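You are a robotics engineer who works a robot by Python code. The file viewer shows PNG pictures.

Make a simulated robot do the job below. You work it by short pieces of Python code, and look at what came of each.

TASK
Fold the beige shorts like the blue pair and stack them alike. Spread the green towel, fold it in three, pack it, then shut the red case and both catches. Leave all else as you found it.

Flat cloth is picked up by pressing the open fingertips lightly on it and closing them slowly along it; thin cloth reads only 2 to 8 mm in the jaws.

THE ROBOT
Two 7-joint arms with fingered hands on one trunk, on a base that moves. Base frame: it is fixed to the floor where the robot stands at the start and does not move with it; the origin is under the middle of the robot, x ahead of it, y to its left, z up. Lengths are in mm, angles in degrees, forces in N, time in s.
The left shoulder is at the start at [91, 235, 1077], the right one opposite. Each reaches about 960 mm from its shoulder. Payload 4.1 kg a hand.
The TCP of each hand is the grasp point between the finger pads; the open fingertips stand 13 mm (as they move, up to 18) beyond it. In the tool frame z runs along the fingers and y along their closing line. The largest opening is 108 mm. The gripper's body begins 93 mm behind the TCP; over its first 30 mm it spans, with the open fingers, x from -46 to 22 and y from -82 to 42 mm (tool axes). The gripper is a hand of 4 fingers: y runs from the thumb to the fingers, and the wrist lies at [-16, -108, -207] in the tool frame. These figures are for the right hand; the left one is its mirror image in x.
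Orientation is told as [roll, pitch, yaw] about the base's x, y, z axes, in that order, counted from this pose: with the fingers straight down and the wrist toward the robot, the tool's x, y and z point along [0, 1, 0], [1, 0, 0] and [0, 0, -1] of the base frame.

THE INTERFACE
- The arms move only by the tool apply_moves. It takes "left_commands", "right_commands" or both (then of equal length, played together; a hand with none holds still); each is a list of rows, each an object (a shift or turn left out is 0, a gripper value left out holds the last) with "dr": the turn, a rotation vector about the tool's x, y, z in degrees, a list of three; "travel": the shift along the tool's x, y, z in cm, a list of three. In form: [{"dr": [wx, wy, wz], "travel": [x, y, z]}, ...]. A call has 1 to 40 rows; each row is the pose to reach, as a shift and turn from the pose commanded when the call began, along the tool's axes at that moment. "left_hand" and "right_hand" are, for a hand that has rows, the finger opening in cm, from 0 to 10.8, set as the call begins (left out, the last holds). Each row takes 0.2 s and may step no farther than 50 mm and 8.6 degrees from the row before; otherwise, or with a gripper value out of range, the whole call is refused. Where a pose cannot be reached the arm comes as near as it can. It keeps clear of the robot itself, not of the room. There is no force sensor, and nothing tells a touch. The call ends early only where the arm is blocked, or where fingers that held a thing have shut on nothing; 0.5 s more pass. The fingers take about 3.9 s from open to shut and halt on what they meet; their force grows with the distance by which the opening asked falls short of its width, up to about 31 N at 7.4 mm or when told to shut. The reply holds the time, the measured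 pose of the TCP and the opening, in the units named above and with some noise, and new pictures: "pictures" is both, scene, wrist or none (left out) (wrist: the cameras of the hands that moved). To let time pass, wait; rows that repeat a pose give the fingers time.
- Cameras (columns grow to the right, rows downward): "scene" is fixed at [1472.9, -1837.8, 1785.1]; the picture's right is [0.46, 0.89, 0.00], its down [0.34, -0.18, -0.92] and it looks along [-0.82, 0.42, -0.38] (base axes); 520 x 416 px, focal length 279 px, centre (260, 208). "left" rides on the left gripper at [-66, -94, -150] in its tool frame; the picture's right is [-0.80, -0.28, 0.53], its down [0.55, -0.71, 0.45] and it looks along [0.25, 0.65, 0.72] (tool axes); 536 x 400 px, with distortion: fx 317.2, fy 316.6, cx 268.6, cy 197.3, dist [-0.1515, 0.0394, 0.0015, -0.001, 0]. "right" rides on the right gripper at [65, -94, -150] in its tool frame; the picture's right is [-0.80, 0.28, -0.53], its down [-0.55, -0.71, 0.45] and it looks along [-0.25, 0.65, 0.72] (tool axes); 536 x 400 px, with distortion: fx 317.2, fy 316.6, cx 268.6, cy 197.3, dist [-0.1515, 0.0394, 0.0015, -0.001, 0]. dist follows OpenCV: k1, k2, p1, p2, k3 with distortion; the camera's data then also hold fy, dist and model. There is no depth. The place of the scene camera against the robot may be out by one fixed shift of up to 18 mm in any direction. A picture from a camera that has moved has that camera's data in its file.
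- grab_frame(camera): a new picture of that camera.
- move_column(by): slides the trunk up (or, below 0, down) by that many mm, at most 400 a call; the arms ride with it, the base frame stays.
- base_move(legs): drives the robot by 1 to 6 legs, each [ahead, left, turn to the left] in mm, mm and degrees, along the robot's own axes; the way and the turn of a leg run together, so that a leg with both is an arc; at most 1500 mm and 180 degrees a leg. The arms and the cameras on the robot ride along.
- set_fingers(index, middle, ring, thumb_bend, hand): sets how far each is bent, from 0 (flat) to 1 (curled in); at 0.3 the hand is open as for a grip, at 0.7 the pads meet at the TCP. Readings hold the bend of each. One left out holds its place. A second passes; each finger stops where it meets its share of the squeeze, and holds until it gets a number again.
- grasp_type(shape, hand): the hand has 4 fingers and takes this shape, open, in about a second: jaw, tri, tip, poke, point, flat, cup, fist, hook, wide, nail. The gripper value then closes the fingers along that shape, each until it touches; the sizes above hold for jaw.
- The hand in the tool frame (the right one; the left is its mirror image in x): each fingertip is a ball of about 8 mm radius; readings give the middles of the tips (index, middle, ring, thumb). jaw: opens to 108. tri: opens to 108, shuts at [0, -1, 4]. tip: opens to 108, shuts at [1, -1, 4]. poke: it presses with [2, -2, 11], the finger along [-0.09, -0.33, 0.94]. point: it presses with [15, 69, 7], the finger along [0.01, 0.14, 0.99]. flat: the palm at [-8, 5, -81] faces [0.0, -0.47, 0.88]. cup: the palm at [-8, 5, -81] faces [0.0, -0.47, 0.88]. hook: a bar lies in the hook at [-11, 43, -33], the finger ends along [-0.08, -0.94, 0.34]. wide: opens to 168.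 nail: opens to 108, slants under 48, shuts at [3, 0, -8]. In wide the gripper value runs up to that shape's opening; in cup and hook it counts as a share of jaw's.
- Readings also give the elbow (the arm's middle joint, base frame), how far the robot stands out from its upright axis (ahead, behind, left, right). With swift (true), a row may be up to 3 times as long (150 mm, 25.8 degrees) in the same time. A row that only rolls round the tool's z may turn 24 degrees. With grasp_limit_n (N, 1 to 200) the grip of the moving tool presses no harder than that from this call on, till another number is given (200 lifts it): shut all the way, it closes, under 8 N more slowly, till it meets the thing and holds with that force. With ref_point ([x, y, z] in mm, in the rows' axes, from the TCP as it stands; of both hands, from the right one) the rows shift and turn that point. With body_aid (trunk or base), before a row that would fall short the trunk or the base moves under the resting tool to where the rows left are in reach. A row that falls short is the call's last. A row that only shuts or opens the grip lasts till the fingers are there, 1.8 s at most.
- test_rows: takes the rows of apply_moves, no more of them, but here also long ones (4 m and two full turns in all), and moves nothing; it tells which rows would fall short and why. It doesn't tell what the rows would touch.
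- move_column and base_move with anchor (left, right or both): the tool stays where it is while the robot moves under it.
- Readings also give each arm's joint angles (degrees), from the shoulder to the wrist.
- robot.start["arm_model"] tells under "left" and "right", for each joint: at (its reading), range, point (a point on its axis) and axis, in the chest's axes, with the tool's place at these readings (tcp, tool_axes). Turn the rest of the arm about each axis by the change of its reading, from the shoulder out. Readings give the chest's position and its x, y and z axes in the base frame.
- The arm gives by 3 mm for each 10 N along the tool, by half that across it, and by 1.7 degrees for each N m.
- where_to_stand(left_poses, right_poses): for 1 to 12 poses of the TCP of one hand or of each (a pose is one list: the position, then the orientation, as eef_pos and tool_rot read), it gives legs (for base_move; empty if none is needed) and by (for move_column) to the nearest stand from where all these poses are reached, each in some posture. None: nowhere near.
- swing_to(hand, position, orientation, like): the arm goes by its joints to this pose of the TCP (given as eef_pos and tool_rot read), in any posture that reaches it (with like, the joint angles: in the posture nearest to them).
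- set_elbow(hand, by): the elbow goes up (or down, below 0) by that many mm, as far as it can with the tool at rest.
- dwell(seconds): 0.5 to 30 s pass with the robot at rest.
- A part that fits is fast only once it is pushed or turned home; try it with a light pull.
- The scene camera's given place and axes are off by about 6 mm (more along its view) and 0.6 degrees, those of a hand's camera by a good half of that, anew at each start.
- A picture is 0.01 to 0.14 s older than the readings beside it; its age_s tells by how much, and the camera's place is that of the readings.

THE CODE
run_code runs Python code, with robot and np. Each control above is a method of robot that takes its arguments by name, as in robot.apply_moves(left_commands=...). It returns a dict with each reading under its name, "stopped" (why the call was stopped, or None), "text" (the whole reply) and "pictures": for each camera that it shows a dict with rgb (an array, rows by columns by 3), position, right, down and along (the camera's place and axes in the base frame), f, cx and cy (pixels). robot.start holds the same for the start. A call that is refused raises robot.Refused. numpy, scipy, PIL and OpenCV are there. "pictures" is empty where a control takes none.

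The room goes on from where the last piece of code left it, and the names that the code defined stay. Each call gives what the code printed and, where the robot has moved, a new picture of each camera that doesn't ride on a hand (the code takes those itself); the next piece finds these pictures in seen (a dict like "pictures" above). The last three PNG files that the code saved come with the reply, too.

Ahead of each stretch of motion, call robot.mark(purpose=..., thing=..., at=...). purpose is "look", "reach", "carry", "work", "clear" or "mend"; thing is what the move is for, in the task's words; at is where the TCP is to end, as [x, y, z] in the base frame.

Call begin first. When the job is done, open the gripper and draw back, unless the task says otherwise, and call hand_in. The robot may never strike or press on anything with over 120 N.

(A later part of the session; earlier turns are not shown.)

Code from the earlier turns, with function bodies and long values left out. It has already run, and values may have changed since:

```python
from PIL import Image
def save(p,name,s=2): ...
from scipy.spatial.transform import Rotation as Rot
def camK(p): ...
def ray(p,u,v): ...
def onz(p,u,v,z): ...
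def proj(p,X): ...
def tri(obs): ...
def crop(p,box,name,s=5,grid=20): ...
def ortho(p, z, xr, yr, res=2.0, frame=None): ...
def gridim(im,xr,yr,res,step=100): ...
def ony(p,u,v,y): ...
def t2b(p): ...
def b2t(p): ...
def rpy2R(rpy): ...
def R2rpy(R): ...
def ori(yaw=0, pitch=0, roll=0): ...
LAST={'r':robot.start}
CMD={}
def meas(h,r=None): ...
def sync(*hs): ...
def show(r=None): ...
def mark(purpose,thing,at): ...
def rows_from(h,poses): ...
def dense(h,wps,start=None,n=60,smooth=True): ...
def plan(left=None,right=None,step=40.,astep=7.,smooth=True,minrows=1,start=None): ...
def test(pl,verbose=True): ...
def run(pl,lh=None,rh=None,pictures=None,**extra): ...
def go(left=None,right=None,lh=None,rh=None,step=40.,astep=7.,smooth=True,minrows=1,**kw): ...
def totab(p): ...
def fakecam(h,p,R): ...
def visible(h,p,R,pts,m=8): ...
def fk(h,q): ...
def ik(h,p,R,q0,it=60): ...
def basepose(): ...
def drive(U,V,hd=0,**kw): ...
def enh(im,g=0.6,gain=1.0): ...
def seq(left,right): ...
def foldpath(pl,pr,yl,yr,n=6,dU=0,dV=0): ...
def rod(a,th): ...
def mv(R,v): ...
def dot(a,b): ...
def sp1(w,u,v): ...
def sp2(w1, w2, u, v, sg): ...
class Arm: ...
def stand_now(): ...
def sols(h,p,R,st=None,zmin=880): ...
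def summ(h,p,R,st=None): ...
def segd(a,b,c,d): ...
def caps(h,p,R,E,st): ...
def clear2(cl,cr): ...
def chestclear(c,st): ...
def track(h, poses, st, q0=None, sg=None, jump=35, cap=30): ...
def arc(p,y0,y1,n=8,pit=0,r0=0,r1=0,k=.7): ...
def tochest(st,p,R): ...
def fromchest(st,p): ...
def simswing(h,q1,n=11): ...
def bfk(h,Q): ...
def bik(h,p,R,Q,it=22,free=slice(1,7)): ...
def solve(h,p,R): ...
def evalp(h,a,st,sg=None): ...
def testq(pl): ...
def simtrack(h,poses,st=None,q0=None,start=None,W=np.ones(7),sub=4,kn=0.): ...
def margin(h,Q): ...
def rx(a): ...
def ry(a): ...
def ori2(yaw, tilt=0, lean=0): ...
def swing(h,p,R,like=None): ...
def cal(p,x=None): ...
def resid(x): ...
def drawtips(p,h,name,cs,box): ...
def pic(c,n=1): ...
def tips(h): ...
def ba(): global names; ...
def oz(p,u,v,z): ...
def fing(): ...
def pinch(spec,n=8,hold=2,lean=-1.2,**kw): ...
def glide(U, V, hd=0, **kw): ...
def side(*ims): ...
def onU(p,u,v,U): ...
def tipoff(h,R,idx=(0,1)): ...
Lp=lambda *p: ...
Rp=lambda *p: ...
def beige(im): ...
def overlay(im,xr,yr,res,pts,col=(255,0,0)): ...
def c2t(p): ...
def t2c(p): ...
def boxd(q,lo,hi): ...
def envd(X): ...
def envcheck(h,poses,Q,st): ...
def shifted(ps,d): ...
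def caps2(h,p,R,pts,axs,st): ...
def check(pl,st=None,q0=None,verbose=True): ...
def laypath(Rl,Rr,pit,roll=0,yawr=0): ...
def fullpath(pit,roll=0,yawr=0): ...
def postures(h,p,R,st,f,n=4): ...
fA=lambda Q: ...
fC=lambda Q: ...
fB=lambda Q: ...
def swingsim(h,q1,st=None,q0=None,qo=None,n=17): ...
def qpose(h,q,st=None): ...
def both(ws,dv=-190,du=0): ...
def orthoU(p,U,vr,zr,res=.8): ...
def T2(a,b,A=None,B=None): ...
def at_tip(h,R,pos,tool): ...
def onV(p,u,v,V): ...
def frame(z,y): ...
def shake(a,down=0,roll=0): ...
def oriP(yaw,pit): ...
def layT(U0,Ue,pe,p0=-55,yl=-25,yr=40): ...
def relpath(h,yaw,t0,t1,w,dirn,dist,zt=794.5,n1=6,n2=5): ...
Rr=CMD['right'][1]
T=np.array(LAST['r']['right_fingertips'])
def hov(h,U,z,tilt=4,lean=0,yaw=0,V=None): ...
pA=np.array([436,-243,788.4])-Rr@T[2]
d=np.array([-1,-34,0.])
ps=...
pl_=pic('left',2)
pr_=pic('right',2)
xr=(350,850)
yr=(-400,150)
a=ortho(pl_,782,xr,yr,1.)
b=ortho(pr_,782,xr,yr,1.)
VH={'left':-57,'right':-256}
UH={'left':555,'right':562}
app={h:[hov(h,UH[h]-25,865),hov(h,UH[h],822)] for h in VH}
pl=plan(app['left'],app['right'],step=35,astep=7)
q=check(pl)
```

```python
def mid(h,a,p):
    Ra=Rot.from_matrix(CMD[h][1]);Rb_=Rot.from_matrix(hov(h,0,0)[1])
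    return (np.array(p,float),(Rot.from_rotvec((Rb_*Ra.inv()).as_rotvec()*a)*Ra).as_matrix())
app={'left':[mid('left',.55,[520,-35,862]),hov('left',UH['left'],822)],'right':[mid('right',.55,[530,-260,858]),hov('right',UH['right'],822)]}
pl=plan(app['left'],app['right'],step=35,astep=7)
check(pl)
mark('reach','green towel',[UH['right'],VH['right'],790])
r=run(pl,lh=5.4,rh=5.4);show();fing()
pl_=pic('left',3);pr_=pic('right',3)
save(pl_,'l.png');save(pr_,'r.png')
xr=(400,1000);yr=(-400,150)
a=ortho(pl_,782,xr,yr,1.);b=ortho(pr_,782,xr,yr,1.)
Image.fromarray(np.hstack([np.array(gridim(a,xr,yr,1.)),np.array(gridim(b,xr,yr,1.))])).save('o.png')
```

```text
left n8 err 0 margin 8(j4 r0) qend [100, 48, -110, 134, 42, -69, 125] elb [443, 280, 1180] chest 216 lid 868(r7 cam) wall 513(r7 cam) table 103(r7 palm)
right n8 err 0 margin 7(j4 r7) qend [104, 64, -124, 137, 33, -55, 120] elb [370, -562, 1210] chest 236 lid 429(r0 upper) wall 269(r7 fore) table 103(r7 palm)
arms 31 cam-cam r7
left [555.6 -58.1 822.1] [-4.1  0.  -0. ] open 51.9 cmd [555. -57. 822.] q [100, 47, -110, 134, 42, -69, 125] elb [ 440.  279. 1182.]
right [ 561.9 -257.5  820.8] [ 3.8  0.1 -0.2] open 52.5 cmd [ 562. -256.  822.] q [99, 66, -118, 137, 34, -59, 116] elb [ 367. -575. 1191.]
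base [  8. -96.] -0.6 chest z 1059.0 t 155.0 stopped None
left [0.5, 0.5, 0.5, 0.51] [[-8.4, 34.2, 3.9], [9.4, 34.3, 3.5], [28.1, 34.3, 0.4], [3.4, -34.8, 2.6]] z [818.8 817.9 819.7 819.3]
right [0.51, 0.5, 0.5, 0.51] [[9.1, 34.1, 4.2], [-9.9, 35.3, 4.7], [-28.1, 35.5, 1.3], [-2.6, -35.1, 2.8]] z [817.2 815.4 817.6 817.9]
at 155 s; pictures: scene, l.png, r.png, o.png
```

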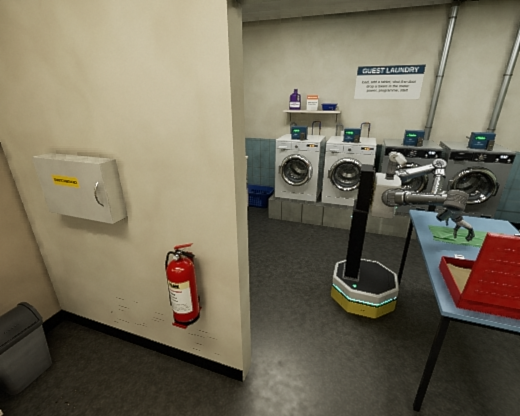

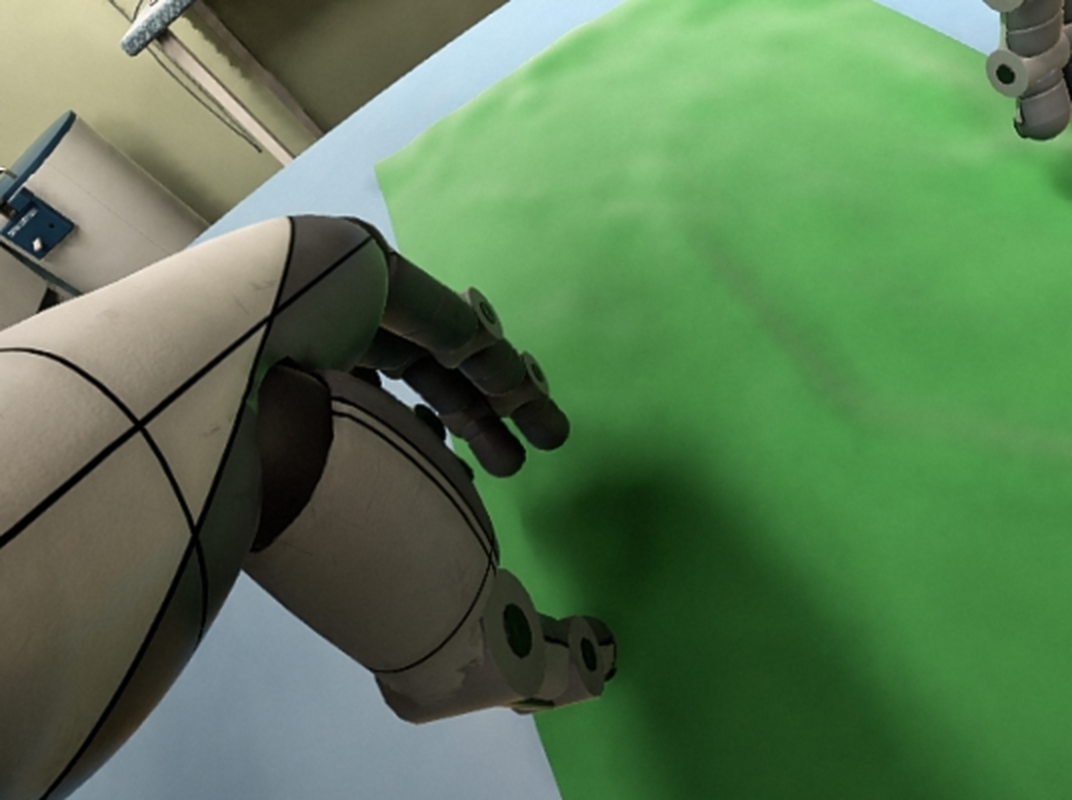

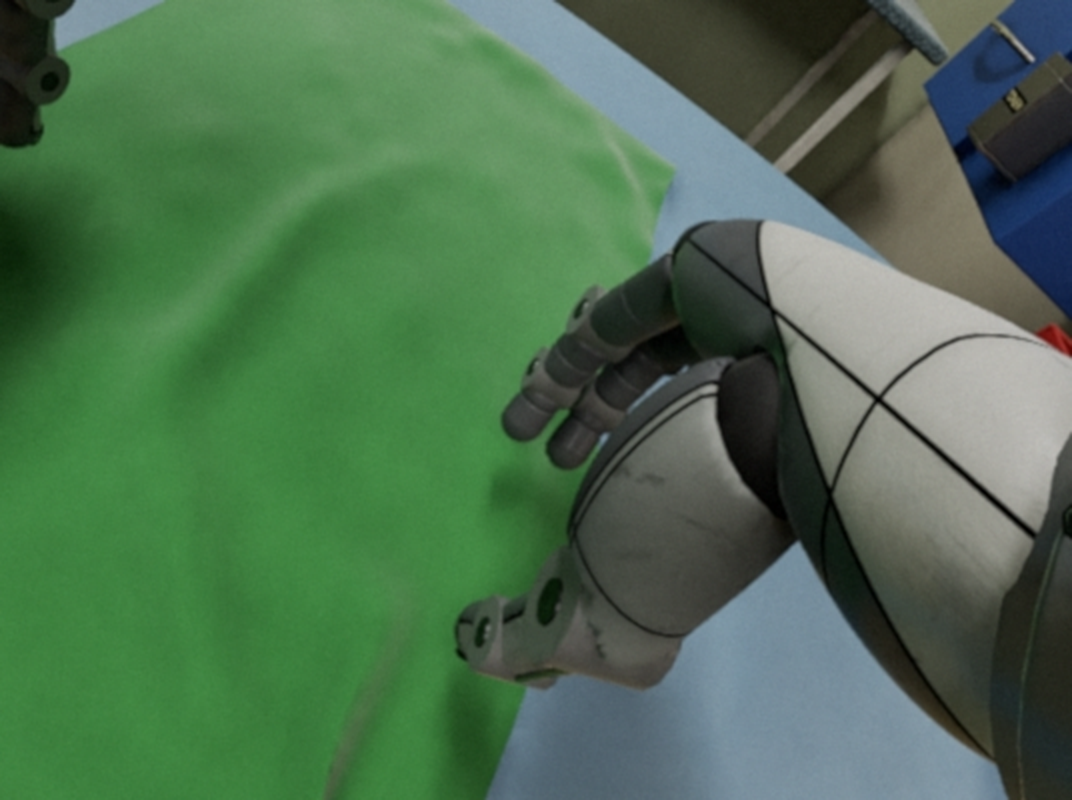

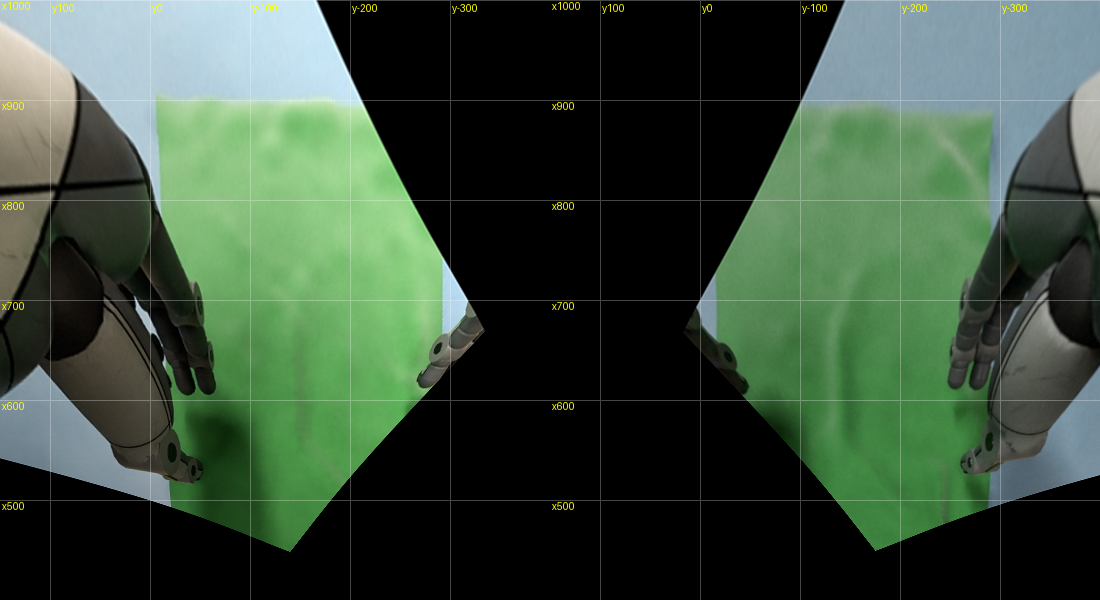

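```python
UH={'left':556,'right':555}
mark('reach','green towel',[UH['right'],VH['right'],790])
pl={h:[hov(h,UH[h],z) for z in (805,795,790.6)] for h in VH}
r=run(pl);fing()
mark('work','green towel',[UH['right']+26,VH['right'],790])
r=pinch({'left':25,'right':25},n=10,hold=2,lean=-2.0);fing()
pl={h:[(CMD[h][0]+[du,0,dz],CMD[h][1]) for du,dz in ((0,8),(2,22),(4,45))] for h in VH}
r=run(pl);show();fing()
pl_=pic('left',2);pr_=pic('right',2)
save(pl_,'l.png');save(pr_,'r.png')
```

```text
left [0.5, 0.5, 0.5, 0.51] [[-8.4, 34.2, 3.9], [9.4, 34.3, 3.5], [28.1, 34.3, 0.4], [3.4, -34.8, 2.6]] z [790.  789.2 790.9 790.2]
right [0.51, 0.5, 0.5, 0.51] [[9.1, 34.1, 4.2], [-9.7, 35.1, 2.7], [-28.1, 35.5, 1.3], [-2.6, -35.1, 2.8]] z [790.2 790.5 790.7 790.6]
left [0.71, 0.72, 0.72, 0.67] [[-10.6, 0.9, 4.1], [10.2, 0.3, 4.0], [26.8, 0.0, 1.6], [-1.1, -11.0, 2.6]] z [790.1 788.7 789.9 790.5]
right [0.72, 0.72, 0.72, 0.59] [[7.5, -5.4, 1.6], [-9.6, -2.1, 2.0], [-27.9, 0.5, 1.2], [-0.3, -17.8, 0.6]] z [791.6 790.1 789.7 791.7]
left [585.4 -58.6 835.5] [-4.  -1.8  0. ] open 0.0 cmd [585.  -57.  835.6] q [102, 48, -110, 130, 43, -66, 123] elb [ 437.  278. 1191.]
right [ 584.1 -257.5  834.5] [ 4.  -1.7  0. ] open 0.0 cmd [ 584.  -256.   835.6] q [101, 66, -118, 135, 34, -57, 115] elb [ 366. -572. 1200.]
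base [  8. -96.] -0.6 chest z 1058.0 t 160.4 stopped None
left [0.71, 0.71, 0.72, 0.67] [[-10.6, 0.9, 4.1], [10.2, 0.3, 4.0], [26.8, 0.0, 1.6], [-1.1, -11.0, 2.6]] z [832.2 830.8 832.  832.6]
right [0.71, 0.72, 0.72, 0.62] [[8.4, -1.9, 2.4], [-9.8, -0.5, 3.0], [-27.9, 0.5, 1.2], [-0.7, -15.9, 1.6]] z [832.6 830.8 831.4 832.4]
at 160 s; pictures: scene, l.png, r.png
```

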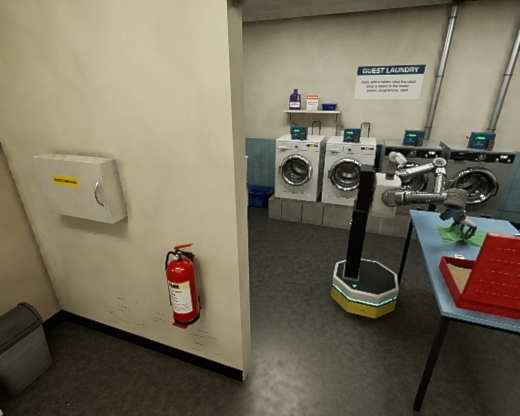

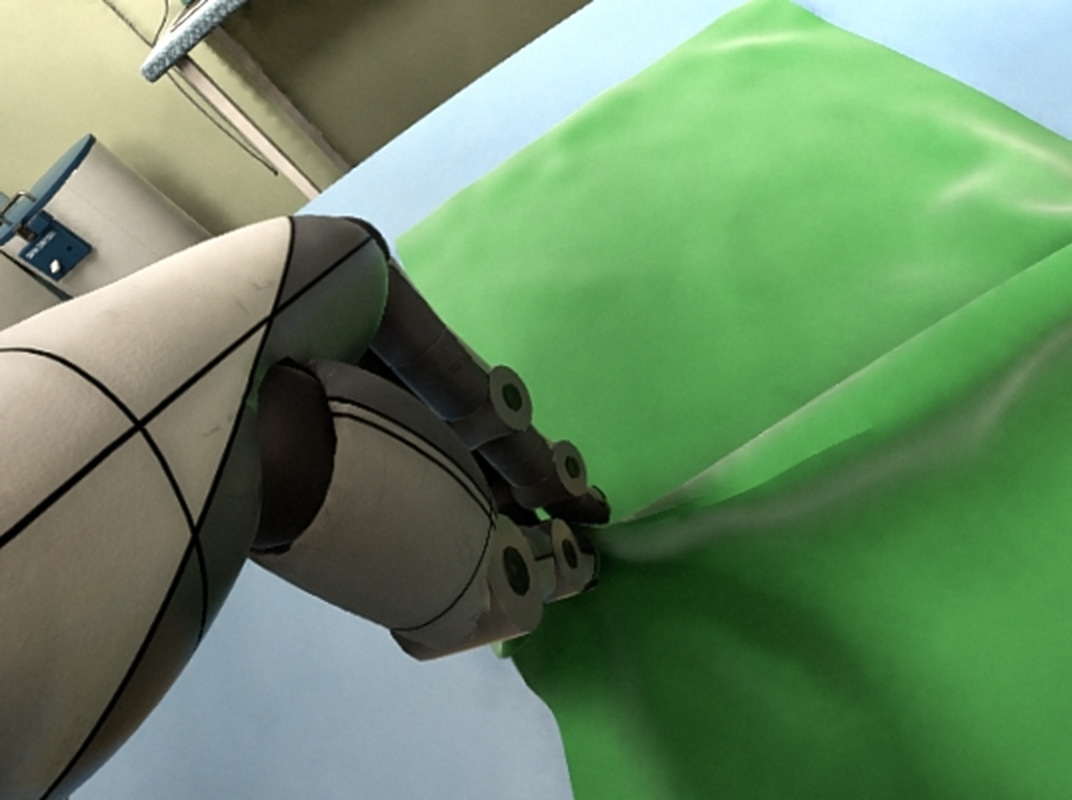

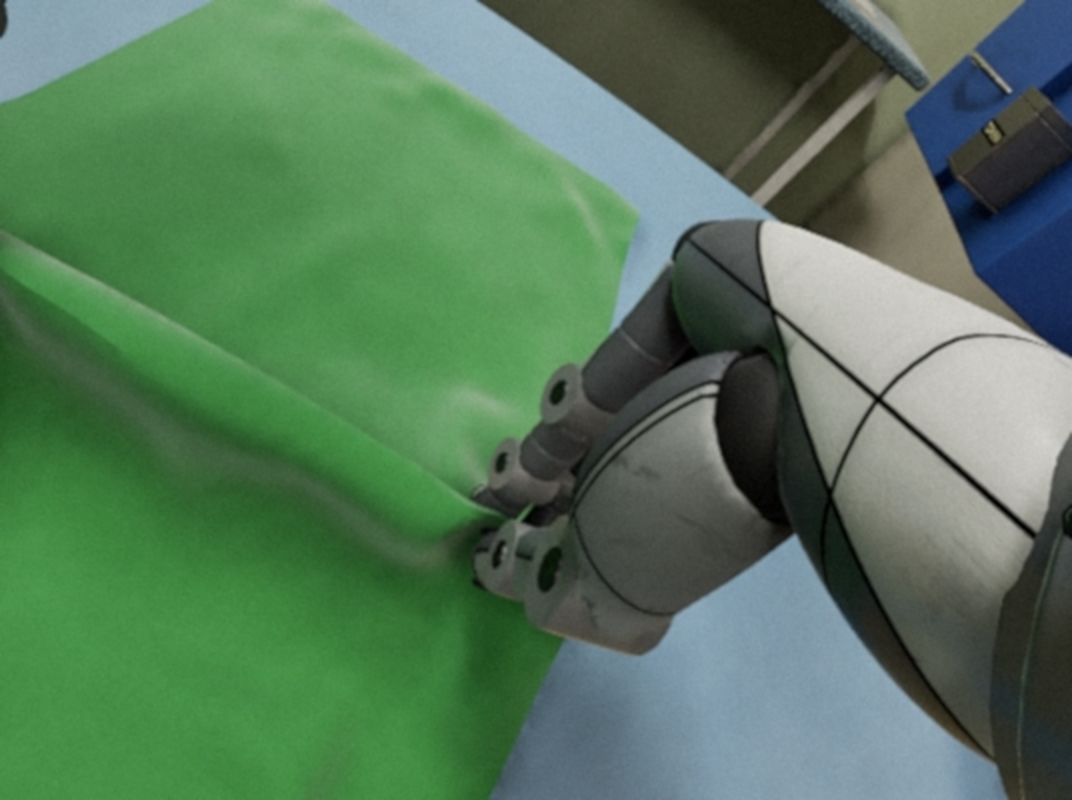

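```python
pl_=pic('left',4);pr_=pic('right',4)
crop(enh(pl_) if False else pl_,(220,210,360,350),'a.png',6);crop(pr_,(180,210,320,350),'b.png',6)
A_=np.array(Image.open('a.png'));B_=np.array(Image.open('b.png'))
Image.fromarray((255*(np.hstack([A_,B_])/255.)**.6).astype(np.uint8)).save('c.png')
print(oz(pl_,397,243,782),oz(pr_,638,213,782),oz(pl_,770,-3,782))
xr=(400,1000);yr=(-400,150)
a=ortho(pl_,782,xr,yr,1.);b=ortho(pr_,782,xr,yr,1.)
Image.fromarray(np.hstack([np.array(gridim(a,xr,yr,1.)),np.array(gridim(b,xr,yr,1.))])).save('o.png')
import os;os.remove('a.png');os.remove('b.png')
```

```text
[ 8.641e+02 -1.000e-01  7.820e+02] [ 868.8 -283.   782. ] [ 866.9 -283.9  782. ]
at 160 s; pictures: c.png, o.png
```

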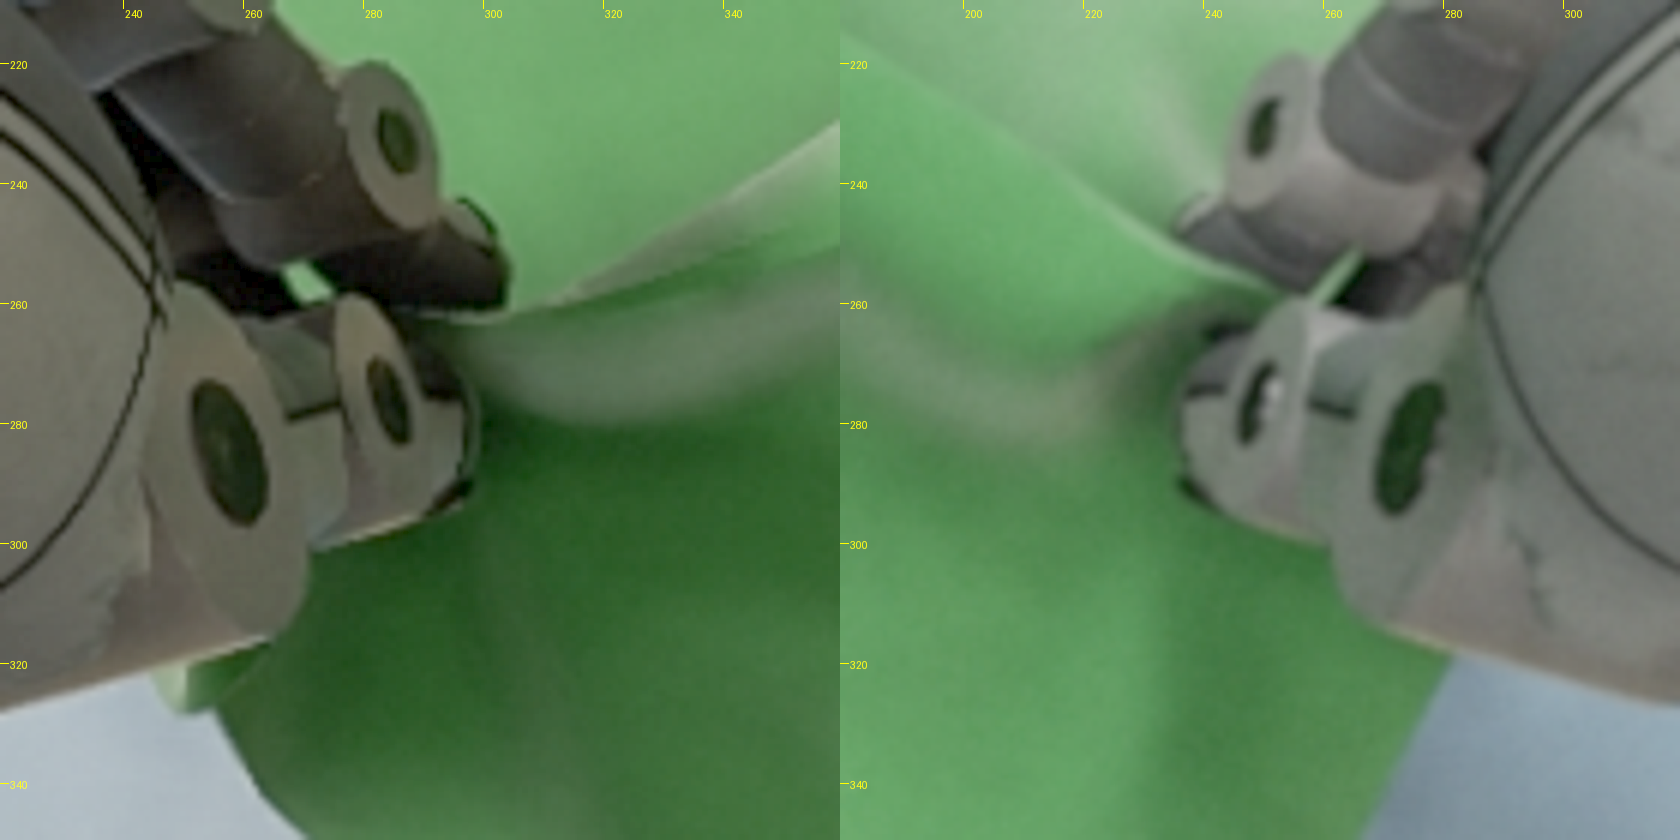

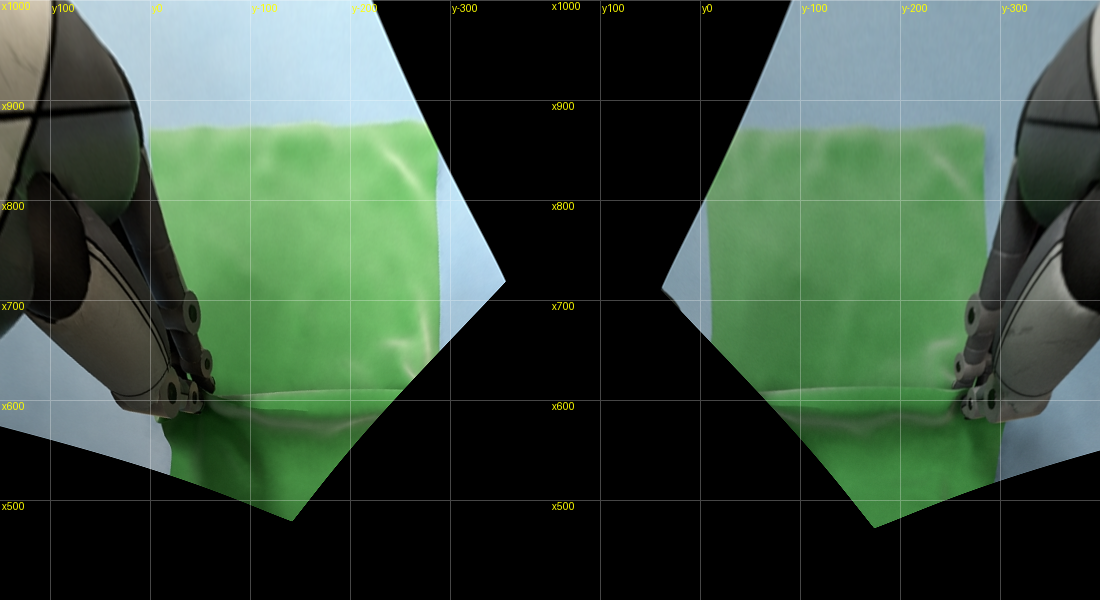

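```python
VH={'left':-55.5,'right':-257.5}
W={h:[hov(h,592,950,lean=0),hov(h,590,1125,lean=0)] for h in VH}
pl=plan(W['left'],W['right'],step=32);check(pl)
mark('work','green towel',W['right'][-1][0])
r=run(pl);show();fing()
pl_=pic('left',4);pr_=pic('right',4);ps_=pic('scene',3)
save(pl_,'l.png');save(pr_,'r.png');crop(ps_,(410,140,520,270),'s.png',7)
```

```text
left n10 err 0 margin 13(j4 r0) qend [130, 58, -96, 118, 92, -69, 91] elb [336, 286, 1347] chest 220 lid 873(r0 cam) wall 522(r0 cam) table 145(r0 palm)
right n10 err 0 margin 9(j4 r0) qend [136, 71, -109, 123, 94, -61, 78] elb [264, -554, 1344] chest 226 lid 425(r0 upper) wall 286(r0 fore) table 145(r0 palm)
arms 31 cam-cam r0
left [ 589.2  -57.  1125. ] [-3.9  0.1 -0.2] open 0.0 cmd [ 590.   -55.5 1125. ] q [130, 57, -95, 118, 92, -69, 91] elb [ 335.  287. 1348.]
right [ 589.3 -259.1 1125. ] [ 3.8 -0.2  0.1] open 0.0 cmd [ 590.  -257.5 1125. ] q [136, 72, -108, 124, 93, -62, 79] elb [ 262. -558. 1343.]
base [  8. -96.] -0.6 chest z 1057.8 t 162.9 stopped None
left [0.71, 0.71, 0.72, 0.67] [[-10.6, 0.9, 4.1], [10.2, 0.3, 4.0], [26.8, 0.0, 1.6], [-1.1, -11.0, 2.6]] z [1121.6 1120.3 1121.6 1122.5]
right [0.71, 0.72, 0.72, 0.63] [[8.4, -1.9, 2.4], [-9.6, -1.1, 4.4], [-27.9, 0.5, 1.2], [-0.7, -15.9, 1.6]] z [1123.2 1120.  1122.  1123.3]
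at 165 s; pictures: scene, l.png, r.png, s.png
```

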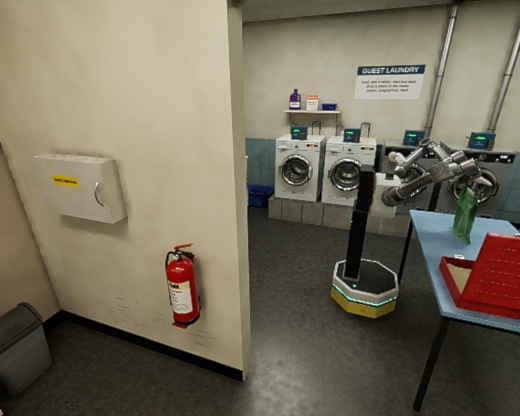

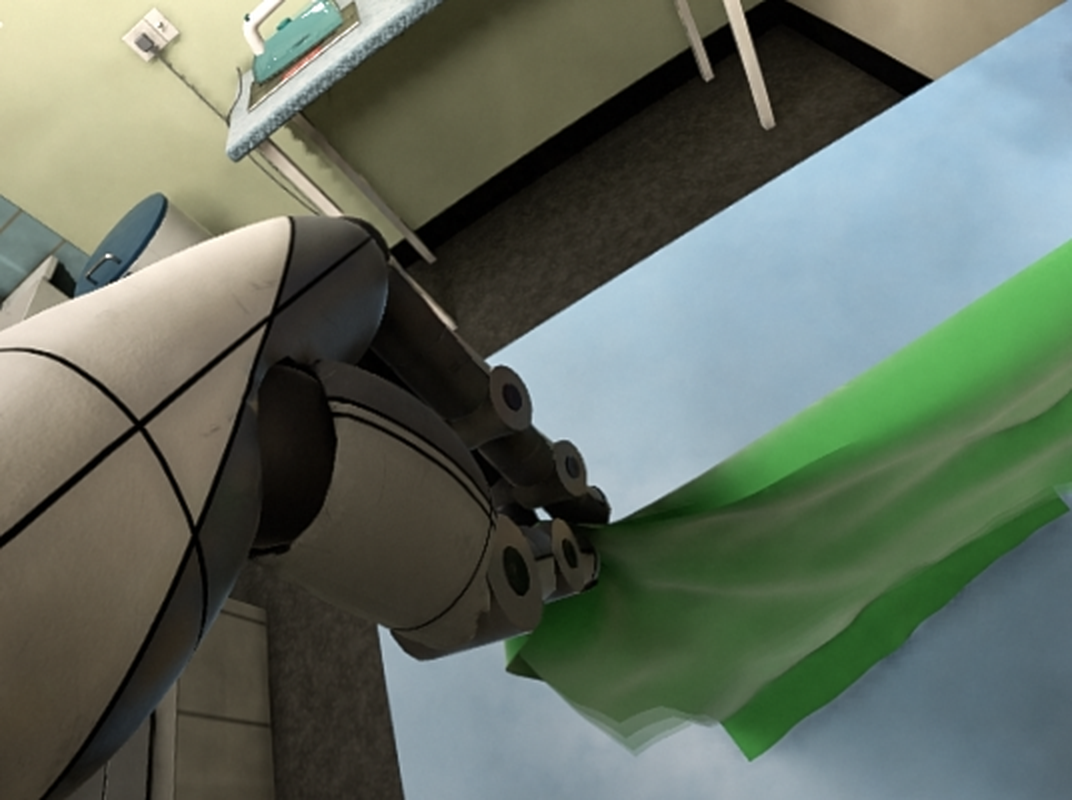

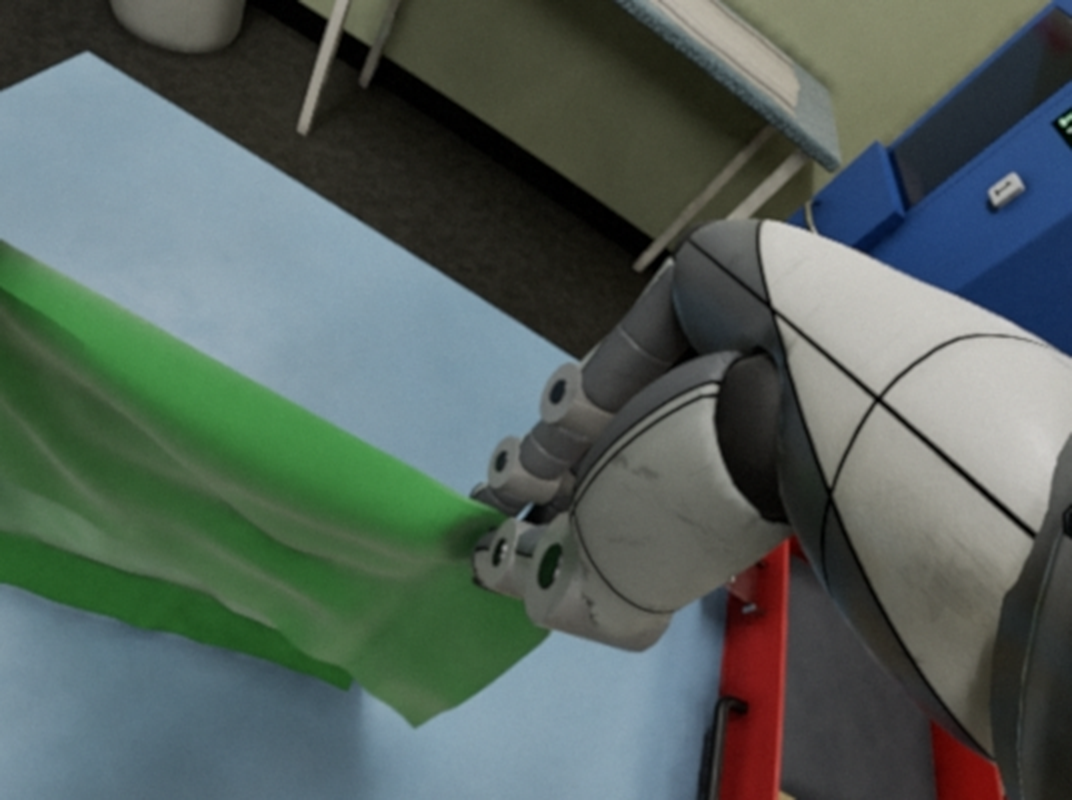

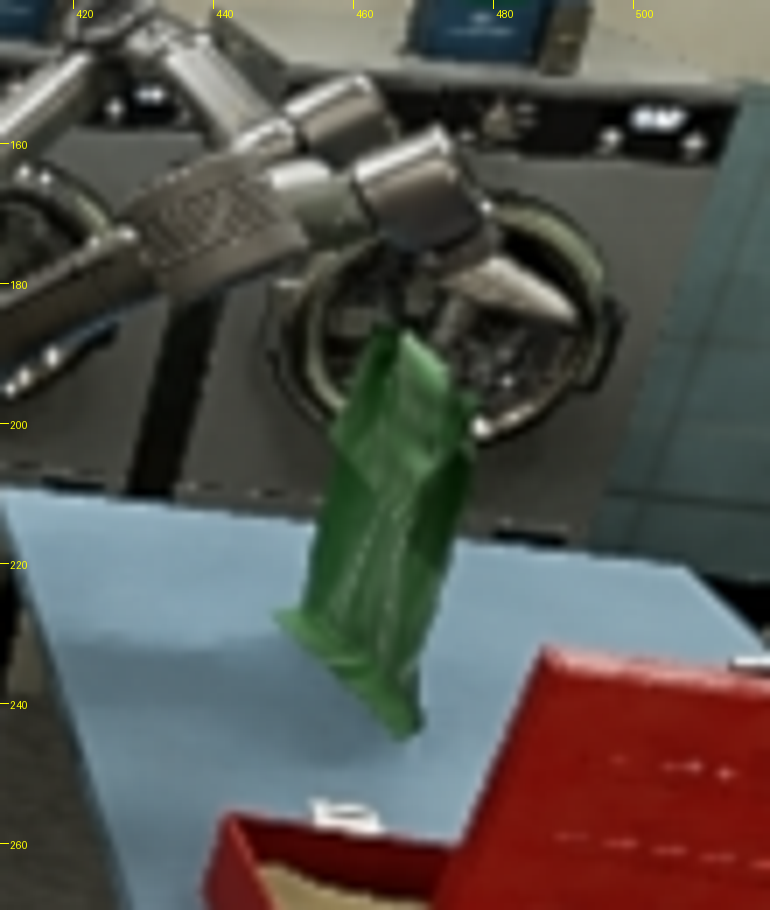

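```python
pl_=pic('left',1);pr_=pic('right',1);ps_=pic('scene',3)
for p,n in((pl_,'l.png'),(pr_,'r.png')):
    box=(240,120,536,400) if n=='l.png' else (0,120,296,400)
    q=dict(p);q['rgb']=255*(np.asarray(p['rgb'],float)/255)**.7
    crop(q,box,n,4)
ims=[]
for U in (565,585):
    ims.append(np.hstack([np.array(orthoU(p,U,(-330,20),(770,1140),1.0)) for p in (pl_,pr_)]))
Image.fromarray(np.vstack(ims)).save('o.png')
```

```text
at 165 s; pictures: l.png, r.png, o.png
```

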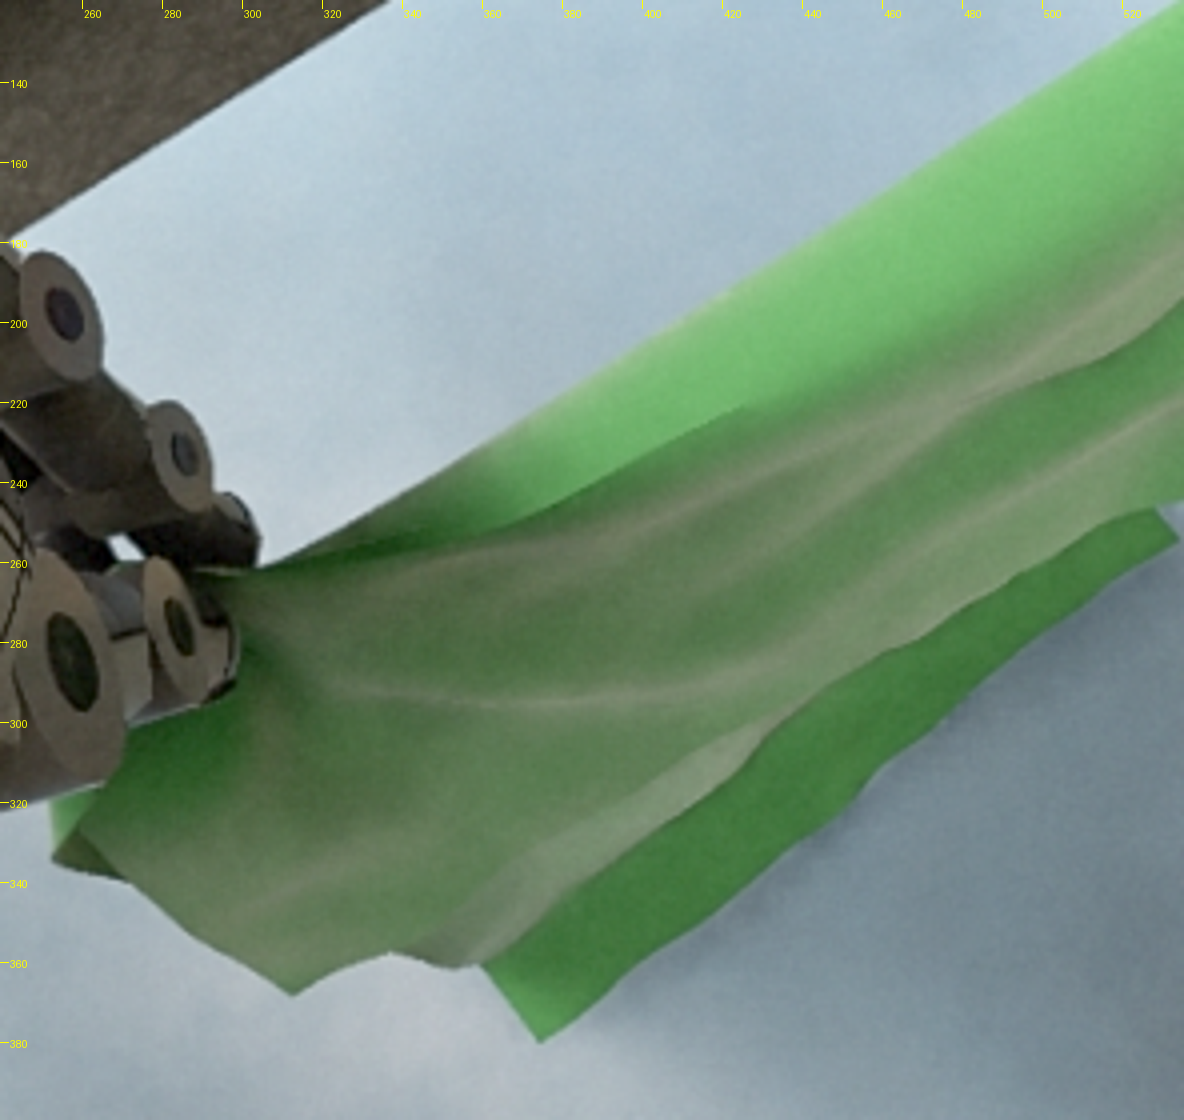

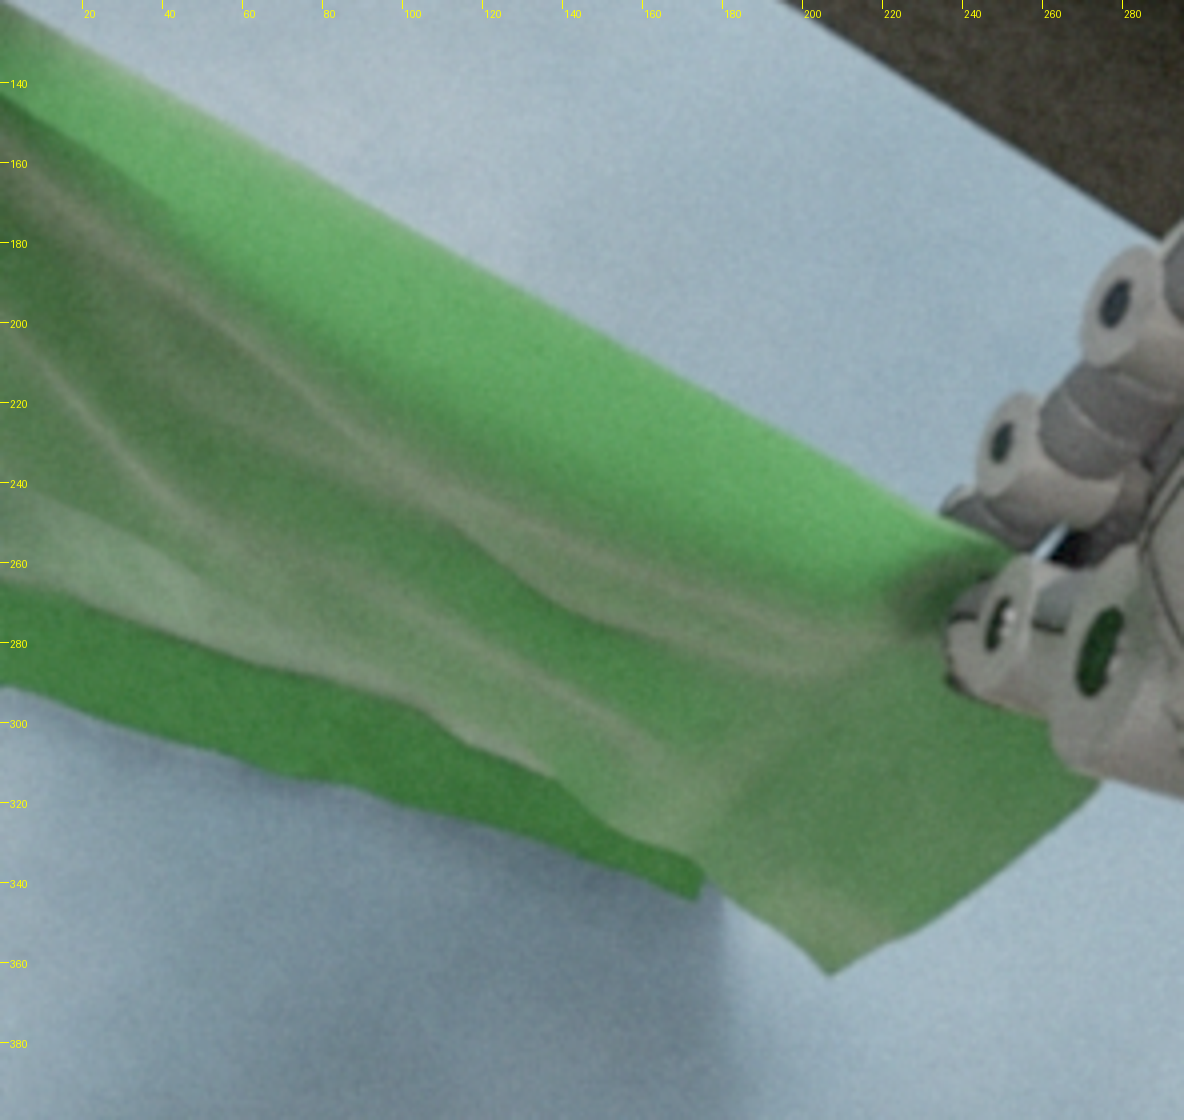

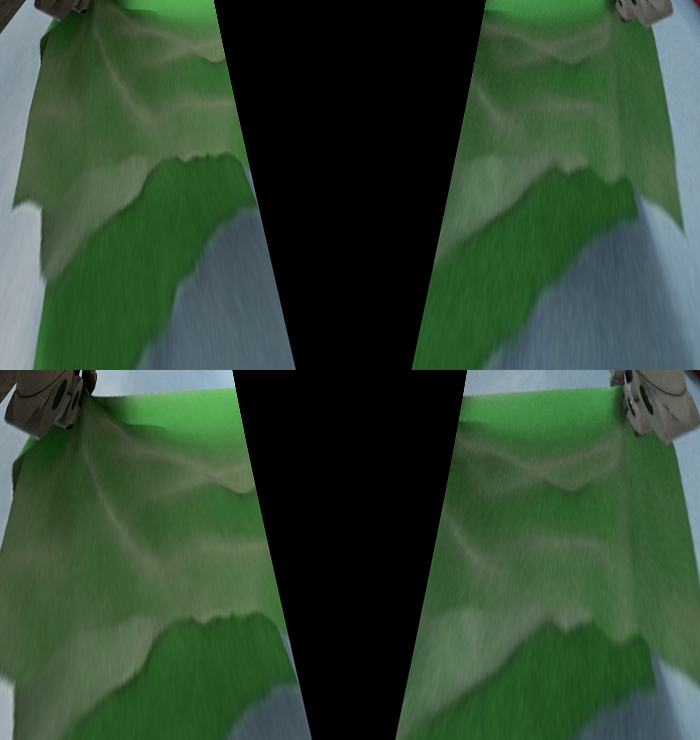

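```python
def c4(x,y,ox,oy,s=4): return (ox+x/s-.5,oy+y/s-.5)
print('tail right',tri([(pl_,)+c4(1178,538,240,120),(pr_,)+c4(696,901,0,120)]))
def curve(pts,n=200):
    pts=np.array(pts,float);t=np.r_[0,np.cumsum(np.linalg.norm(np.diff(pts,axis=0),axis=1))];tt=np.linspace(0,t[-1],n)
    return np.stack([np.interp(tt,t,pts[:,k]) for k in(0,1)],1)
def match(pa,A,pb,B):
    out=[]
    for a_ in A:
        rs=[tri([(pa,*a_),(pb,*b_)]) for b_ in B]
        k=np.argmin([r_[1][0] for r_ in rs]);out.append(np.r_[rs[k][0],rs[k][1][0]])
    return np.array(out)
SL=[c4(x,y,240,120) for x,y in[(820,688),(870,657),(917,640),(980,598),(1040,562),(1110,517),(1150,508)]]
SR=curve([c4(x,y,0,120) for x,y in[(0,580),(60,592),(150,622),(250,662),(340,682),(420,708),(480,745),(555,778),(610,825),(690,858),(830,975)]])
print(match(pl_,SL,pr_,SR).round(1))
# scene camera
def sc(x,y): return (410+x/7-.5,140+y/7-.5)
print('tail right scene',onV(ps_,*sc(402,740),-295),'tail left',onV(ps_,*sc(274,616),-15))
print('short right',onV(ps_,*sc(408,565),-297))
for z in (800,820): print(z,onz(pl_,*c4(541,1043,240,120),z))
for z in (940,960,980): print(z,onz(pl_,*c4(292,996,240,120),z),onz(pr_,*c4(830,975,0,120),z))
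```

```text
tail right (array([ 592.89874448, -291.96935371,  788.38444961]), [0.39564472269434703, 0.39564472269441164])
[[ 3.1430e+02 -1.2700e+01  2.1250e+03  1.0000e-01]
 [ 1.0011e+03 -4.5690e+02 -9.8100e+02  0.0000e+00]
 [ 5.8010e+02 -1.7750e+02  9.0900e+02  0.0000e+00]
 [ 6.1570e+02 -2.3460e+02  7.5410e+02  0.0000e+00]
 [ 5.8660e+02 -2.2180e+02  8.8600e+02  5.0000e-01]
 [ 5.7010e+02 -2.1860e+02  9.6040e+02  1.4000e+00]
 [ 5.6320e+02 -2.1740e+02  9.8520e+02  4.0000e-01]]
tail right scene [ 594.83578275 -295.          816.59224173] tail left [547.49378681 -15.         812.76575704]
short right [ 554.80850227 -297.         1000.17400131]
800 [542.78662526 -23.31232535 800.        ]
820 [541.02348892 -26.90167797 820.        ]
940 [563.70714418   5.68719559 940.        ] [ 559.31902538 -304.19186888  940.        ]
960 [559.95507419  -1.13856737 960.        ] [ 555.43865389 -298.27593121  960.        ]
980 [556.2030042   -7.96433033 980.        ] [ 551.5582824  -292.35999353  980.        ]
at 165 s; pictures: none, as the robot has not moved
```

```python
W={h:[hov(h,655,1098),hov(h,728,1030),hov(h,800,964)] for h in VH}
pl=plan(W['left'],W['right'],step=24);check(pl)
mark('work','green towel',W['right'][-1][0])
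r=run(pl);show();fing()
pl_=pic('left',1);pr_=pic('right',1);ps_=pic('scene',3)
save(pl_,'l.png');save(pr_,'r.png');crop(ps_,(410,140,520,270),'s.png',7)
```

```text
left n12 err 0 margin 29(j4 r0) qend [108, 40, -103, 84, 80, -53, 77] elb [449, 213, 1223] chest 234 lid 883(r11 cam) wall 555(r11 cam) table 245(r11 palm)
right n12 err 0 margin 24(j4 r0) qend [111, 50, -112, 89, 85, -44, 69] elb [411, -472, 1246] chest 246 lid 473(r0 upper) wall 346(r11 upper) table 245(r11 palm)
arms 33 cam-cam r0
left [799.8 -56.8 964.5] [-3.8  0.1 -0.2] open 0.0 cmd [800.  -55.5 964. ] q [109, 39, -103, 85, 80, -53, 77] elb [ 445.  213. 1227.]
right [ 799.8 -259.   964.3] [ 3.8 -0.2  0.1] open 0.0 cmd [ 800.  -257.5  964. ] q [112, 51, -113, 90, 83, -44, 71] elb [ 407. -475. 1251.]
base [  8. -96.] -0.6 chest z 1058.8 t 168.3 stopped None
left [0.71, 0.71, 0.72, 0.67] [[-10.6, 0.9, 4.1], [10.2, 0.3, 4.0], [26.8, 0.0, 1.6], [-1.1, -11.0, 2.6]] z [961.1 959.8 961.1 962. ]
right [0.71, 0.72, 0.72, 0.63] [[7.8, -1.1, 3.1], [-9.6, -1.1, 4.4], [-27.9, 0.5, 1.2], [-0.7, -15.9, 1.6]] z [961.7 959.3 961.3 962.6]
at 170 s; pictures: scene, l.png, r.png, s.png
```

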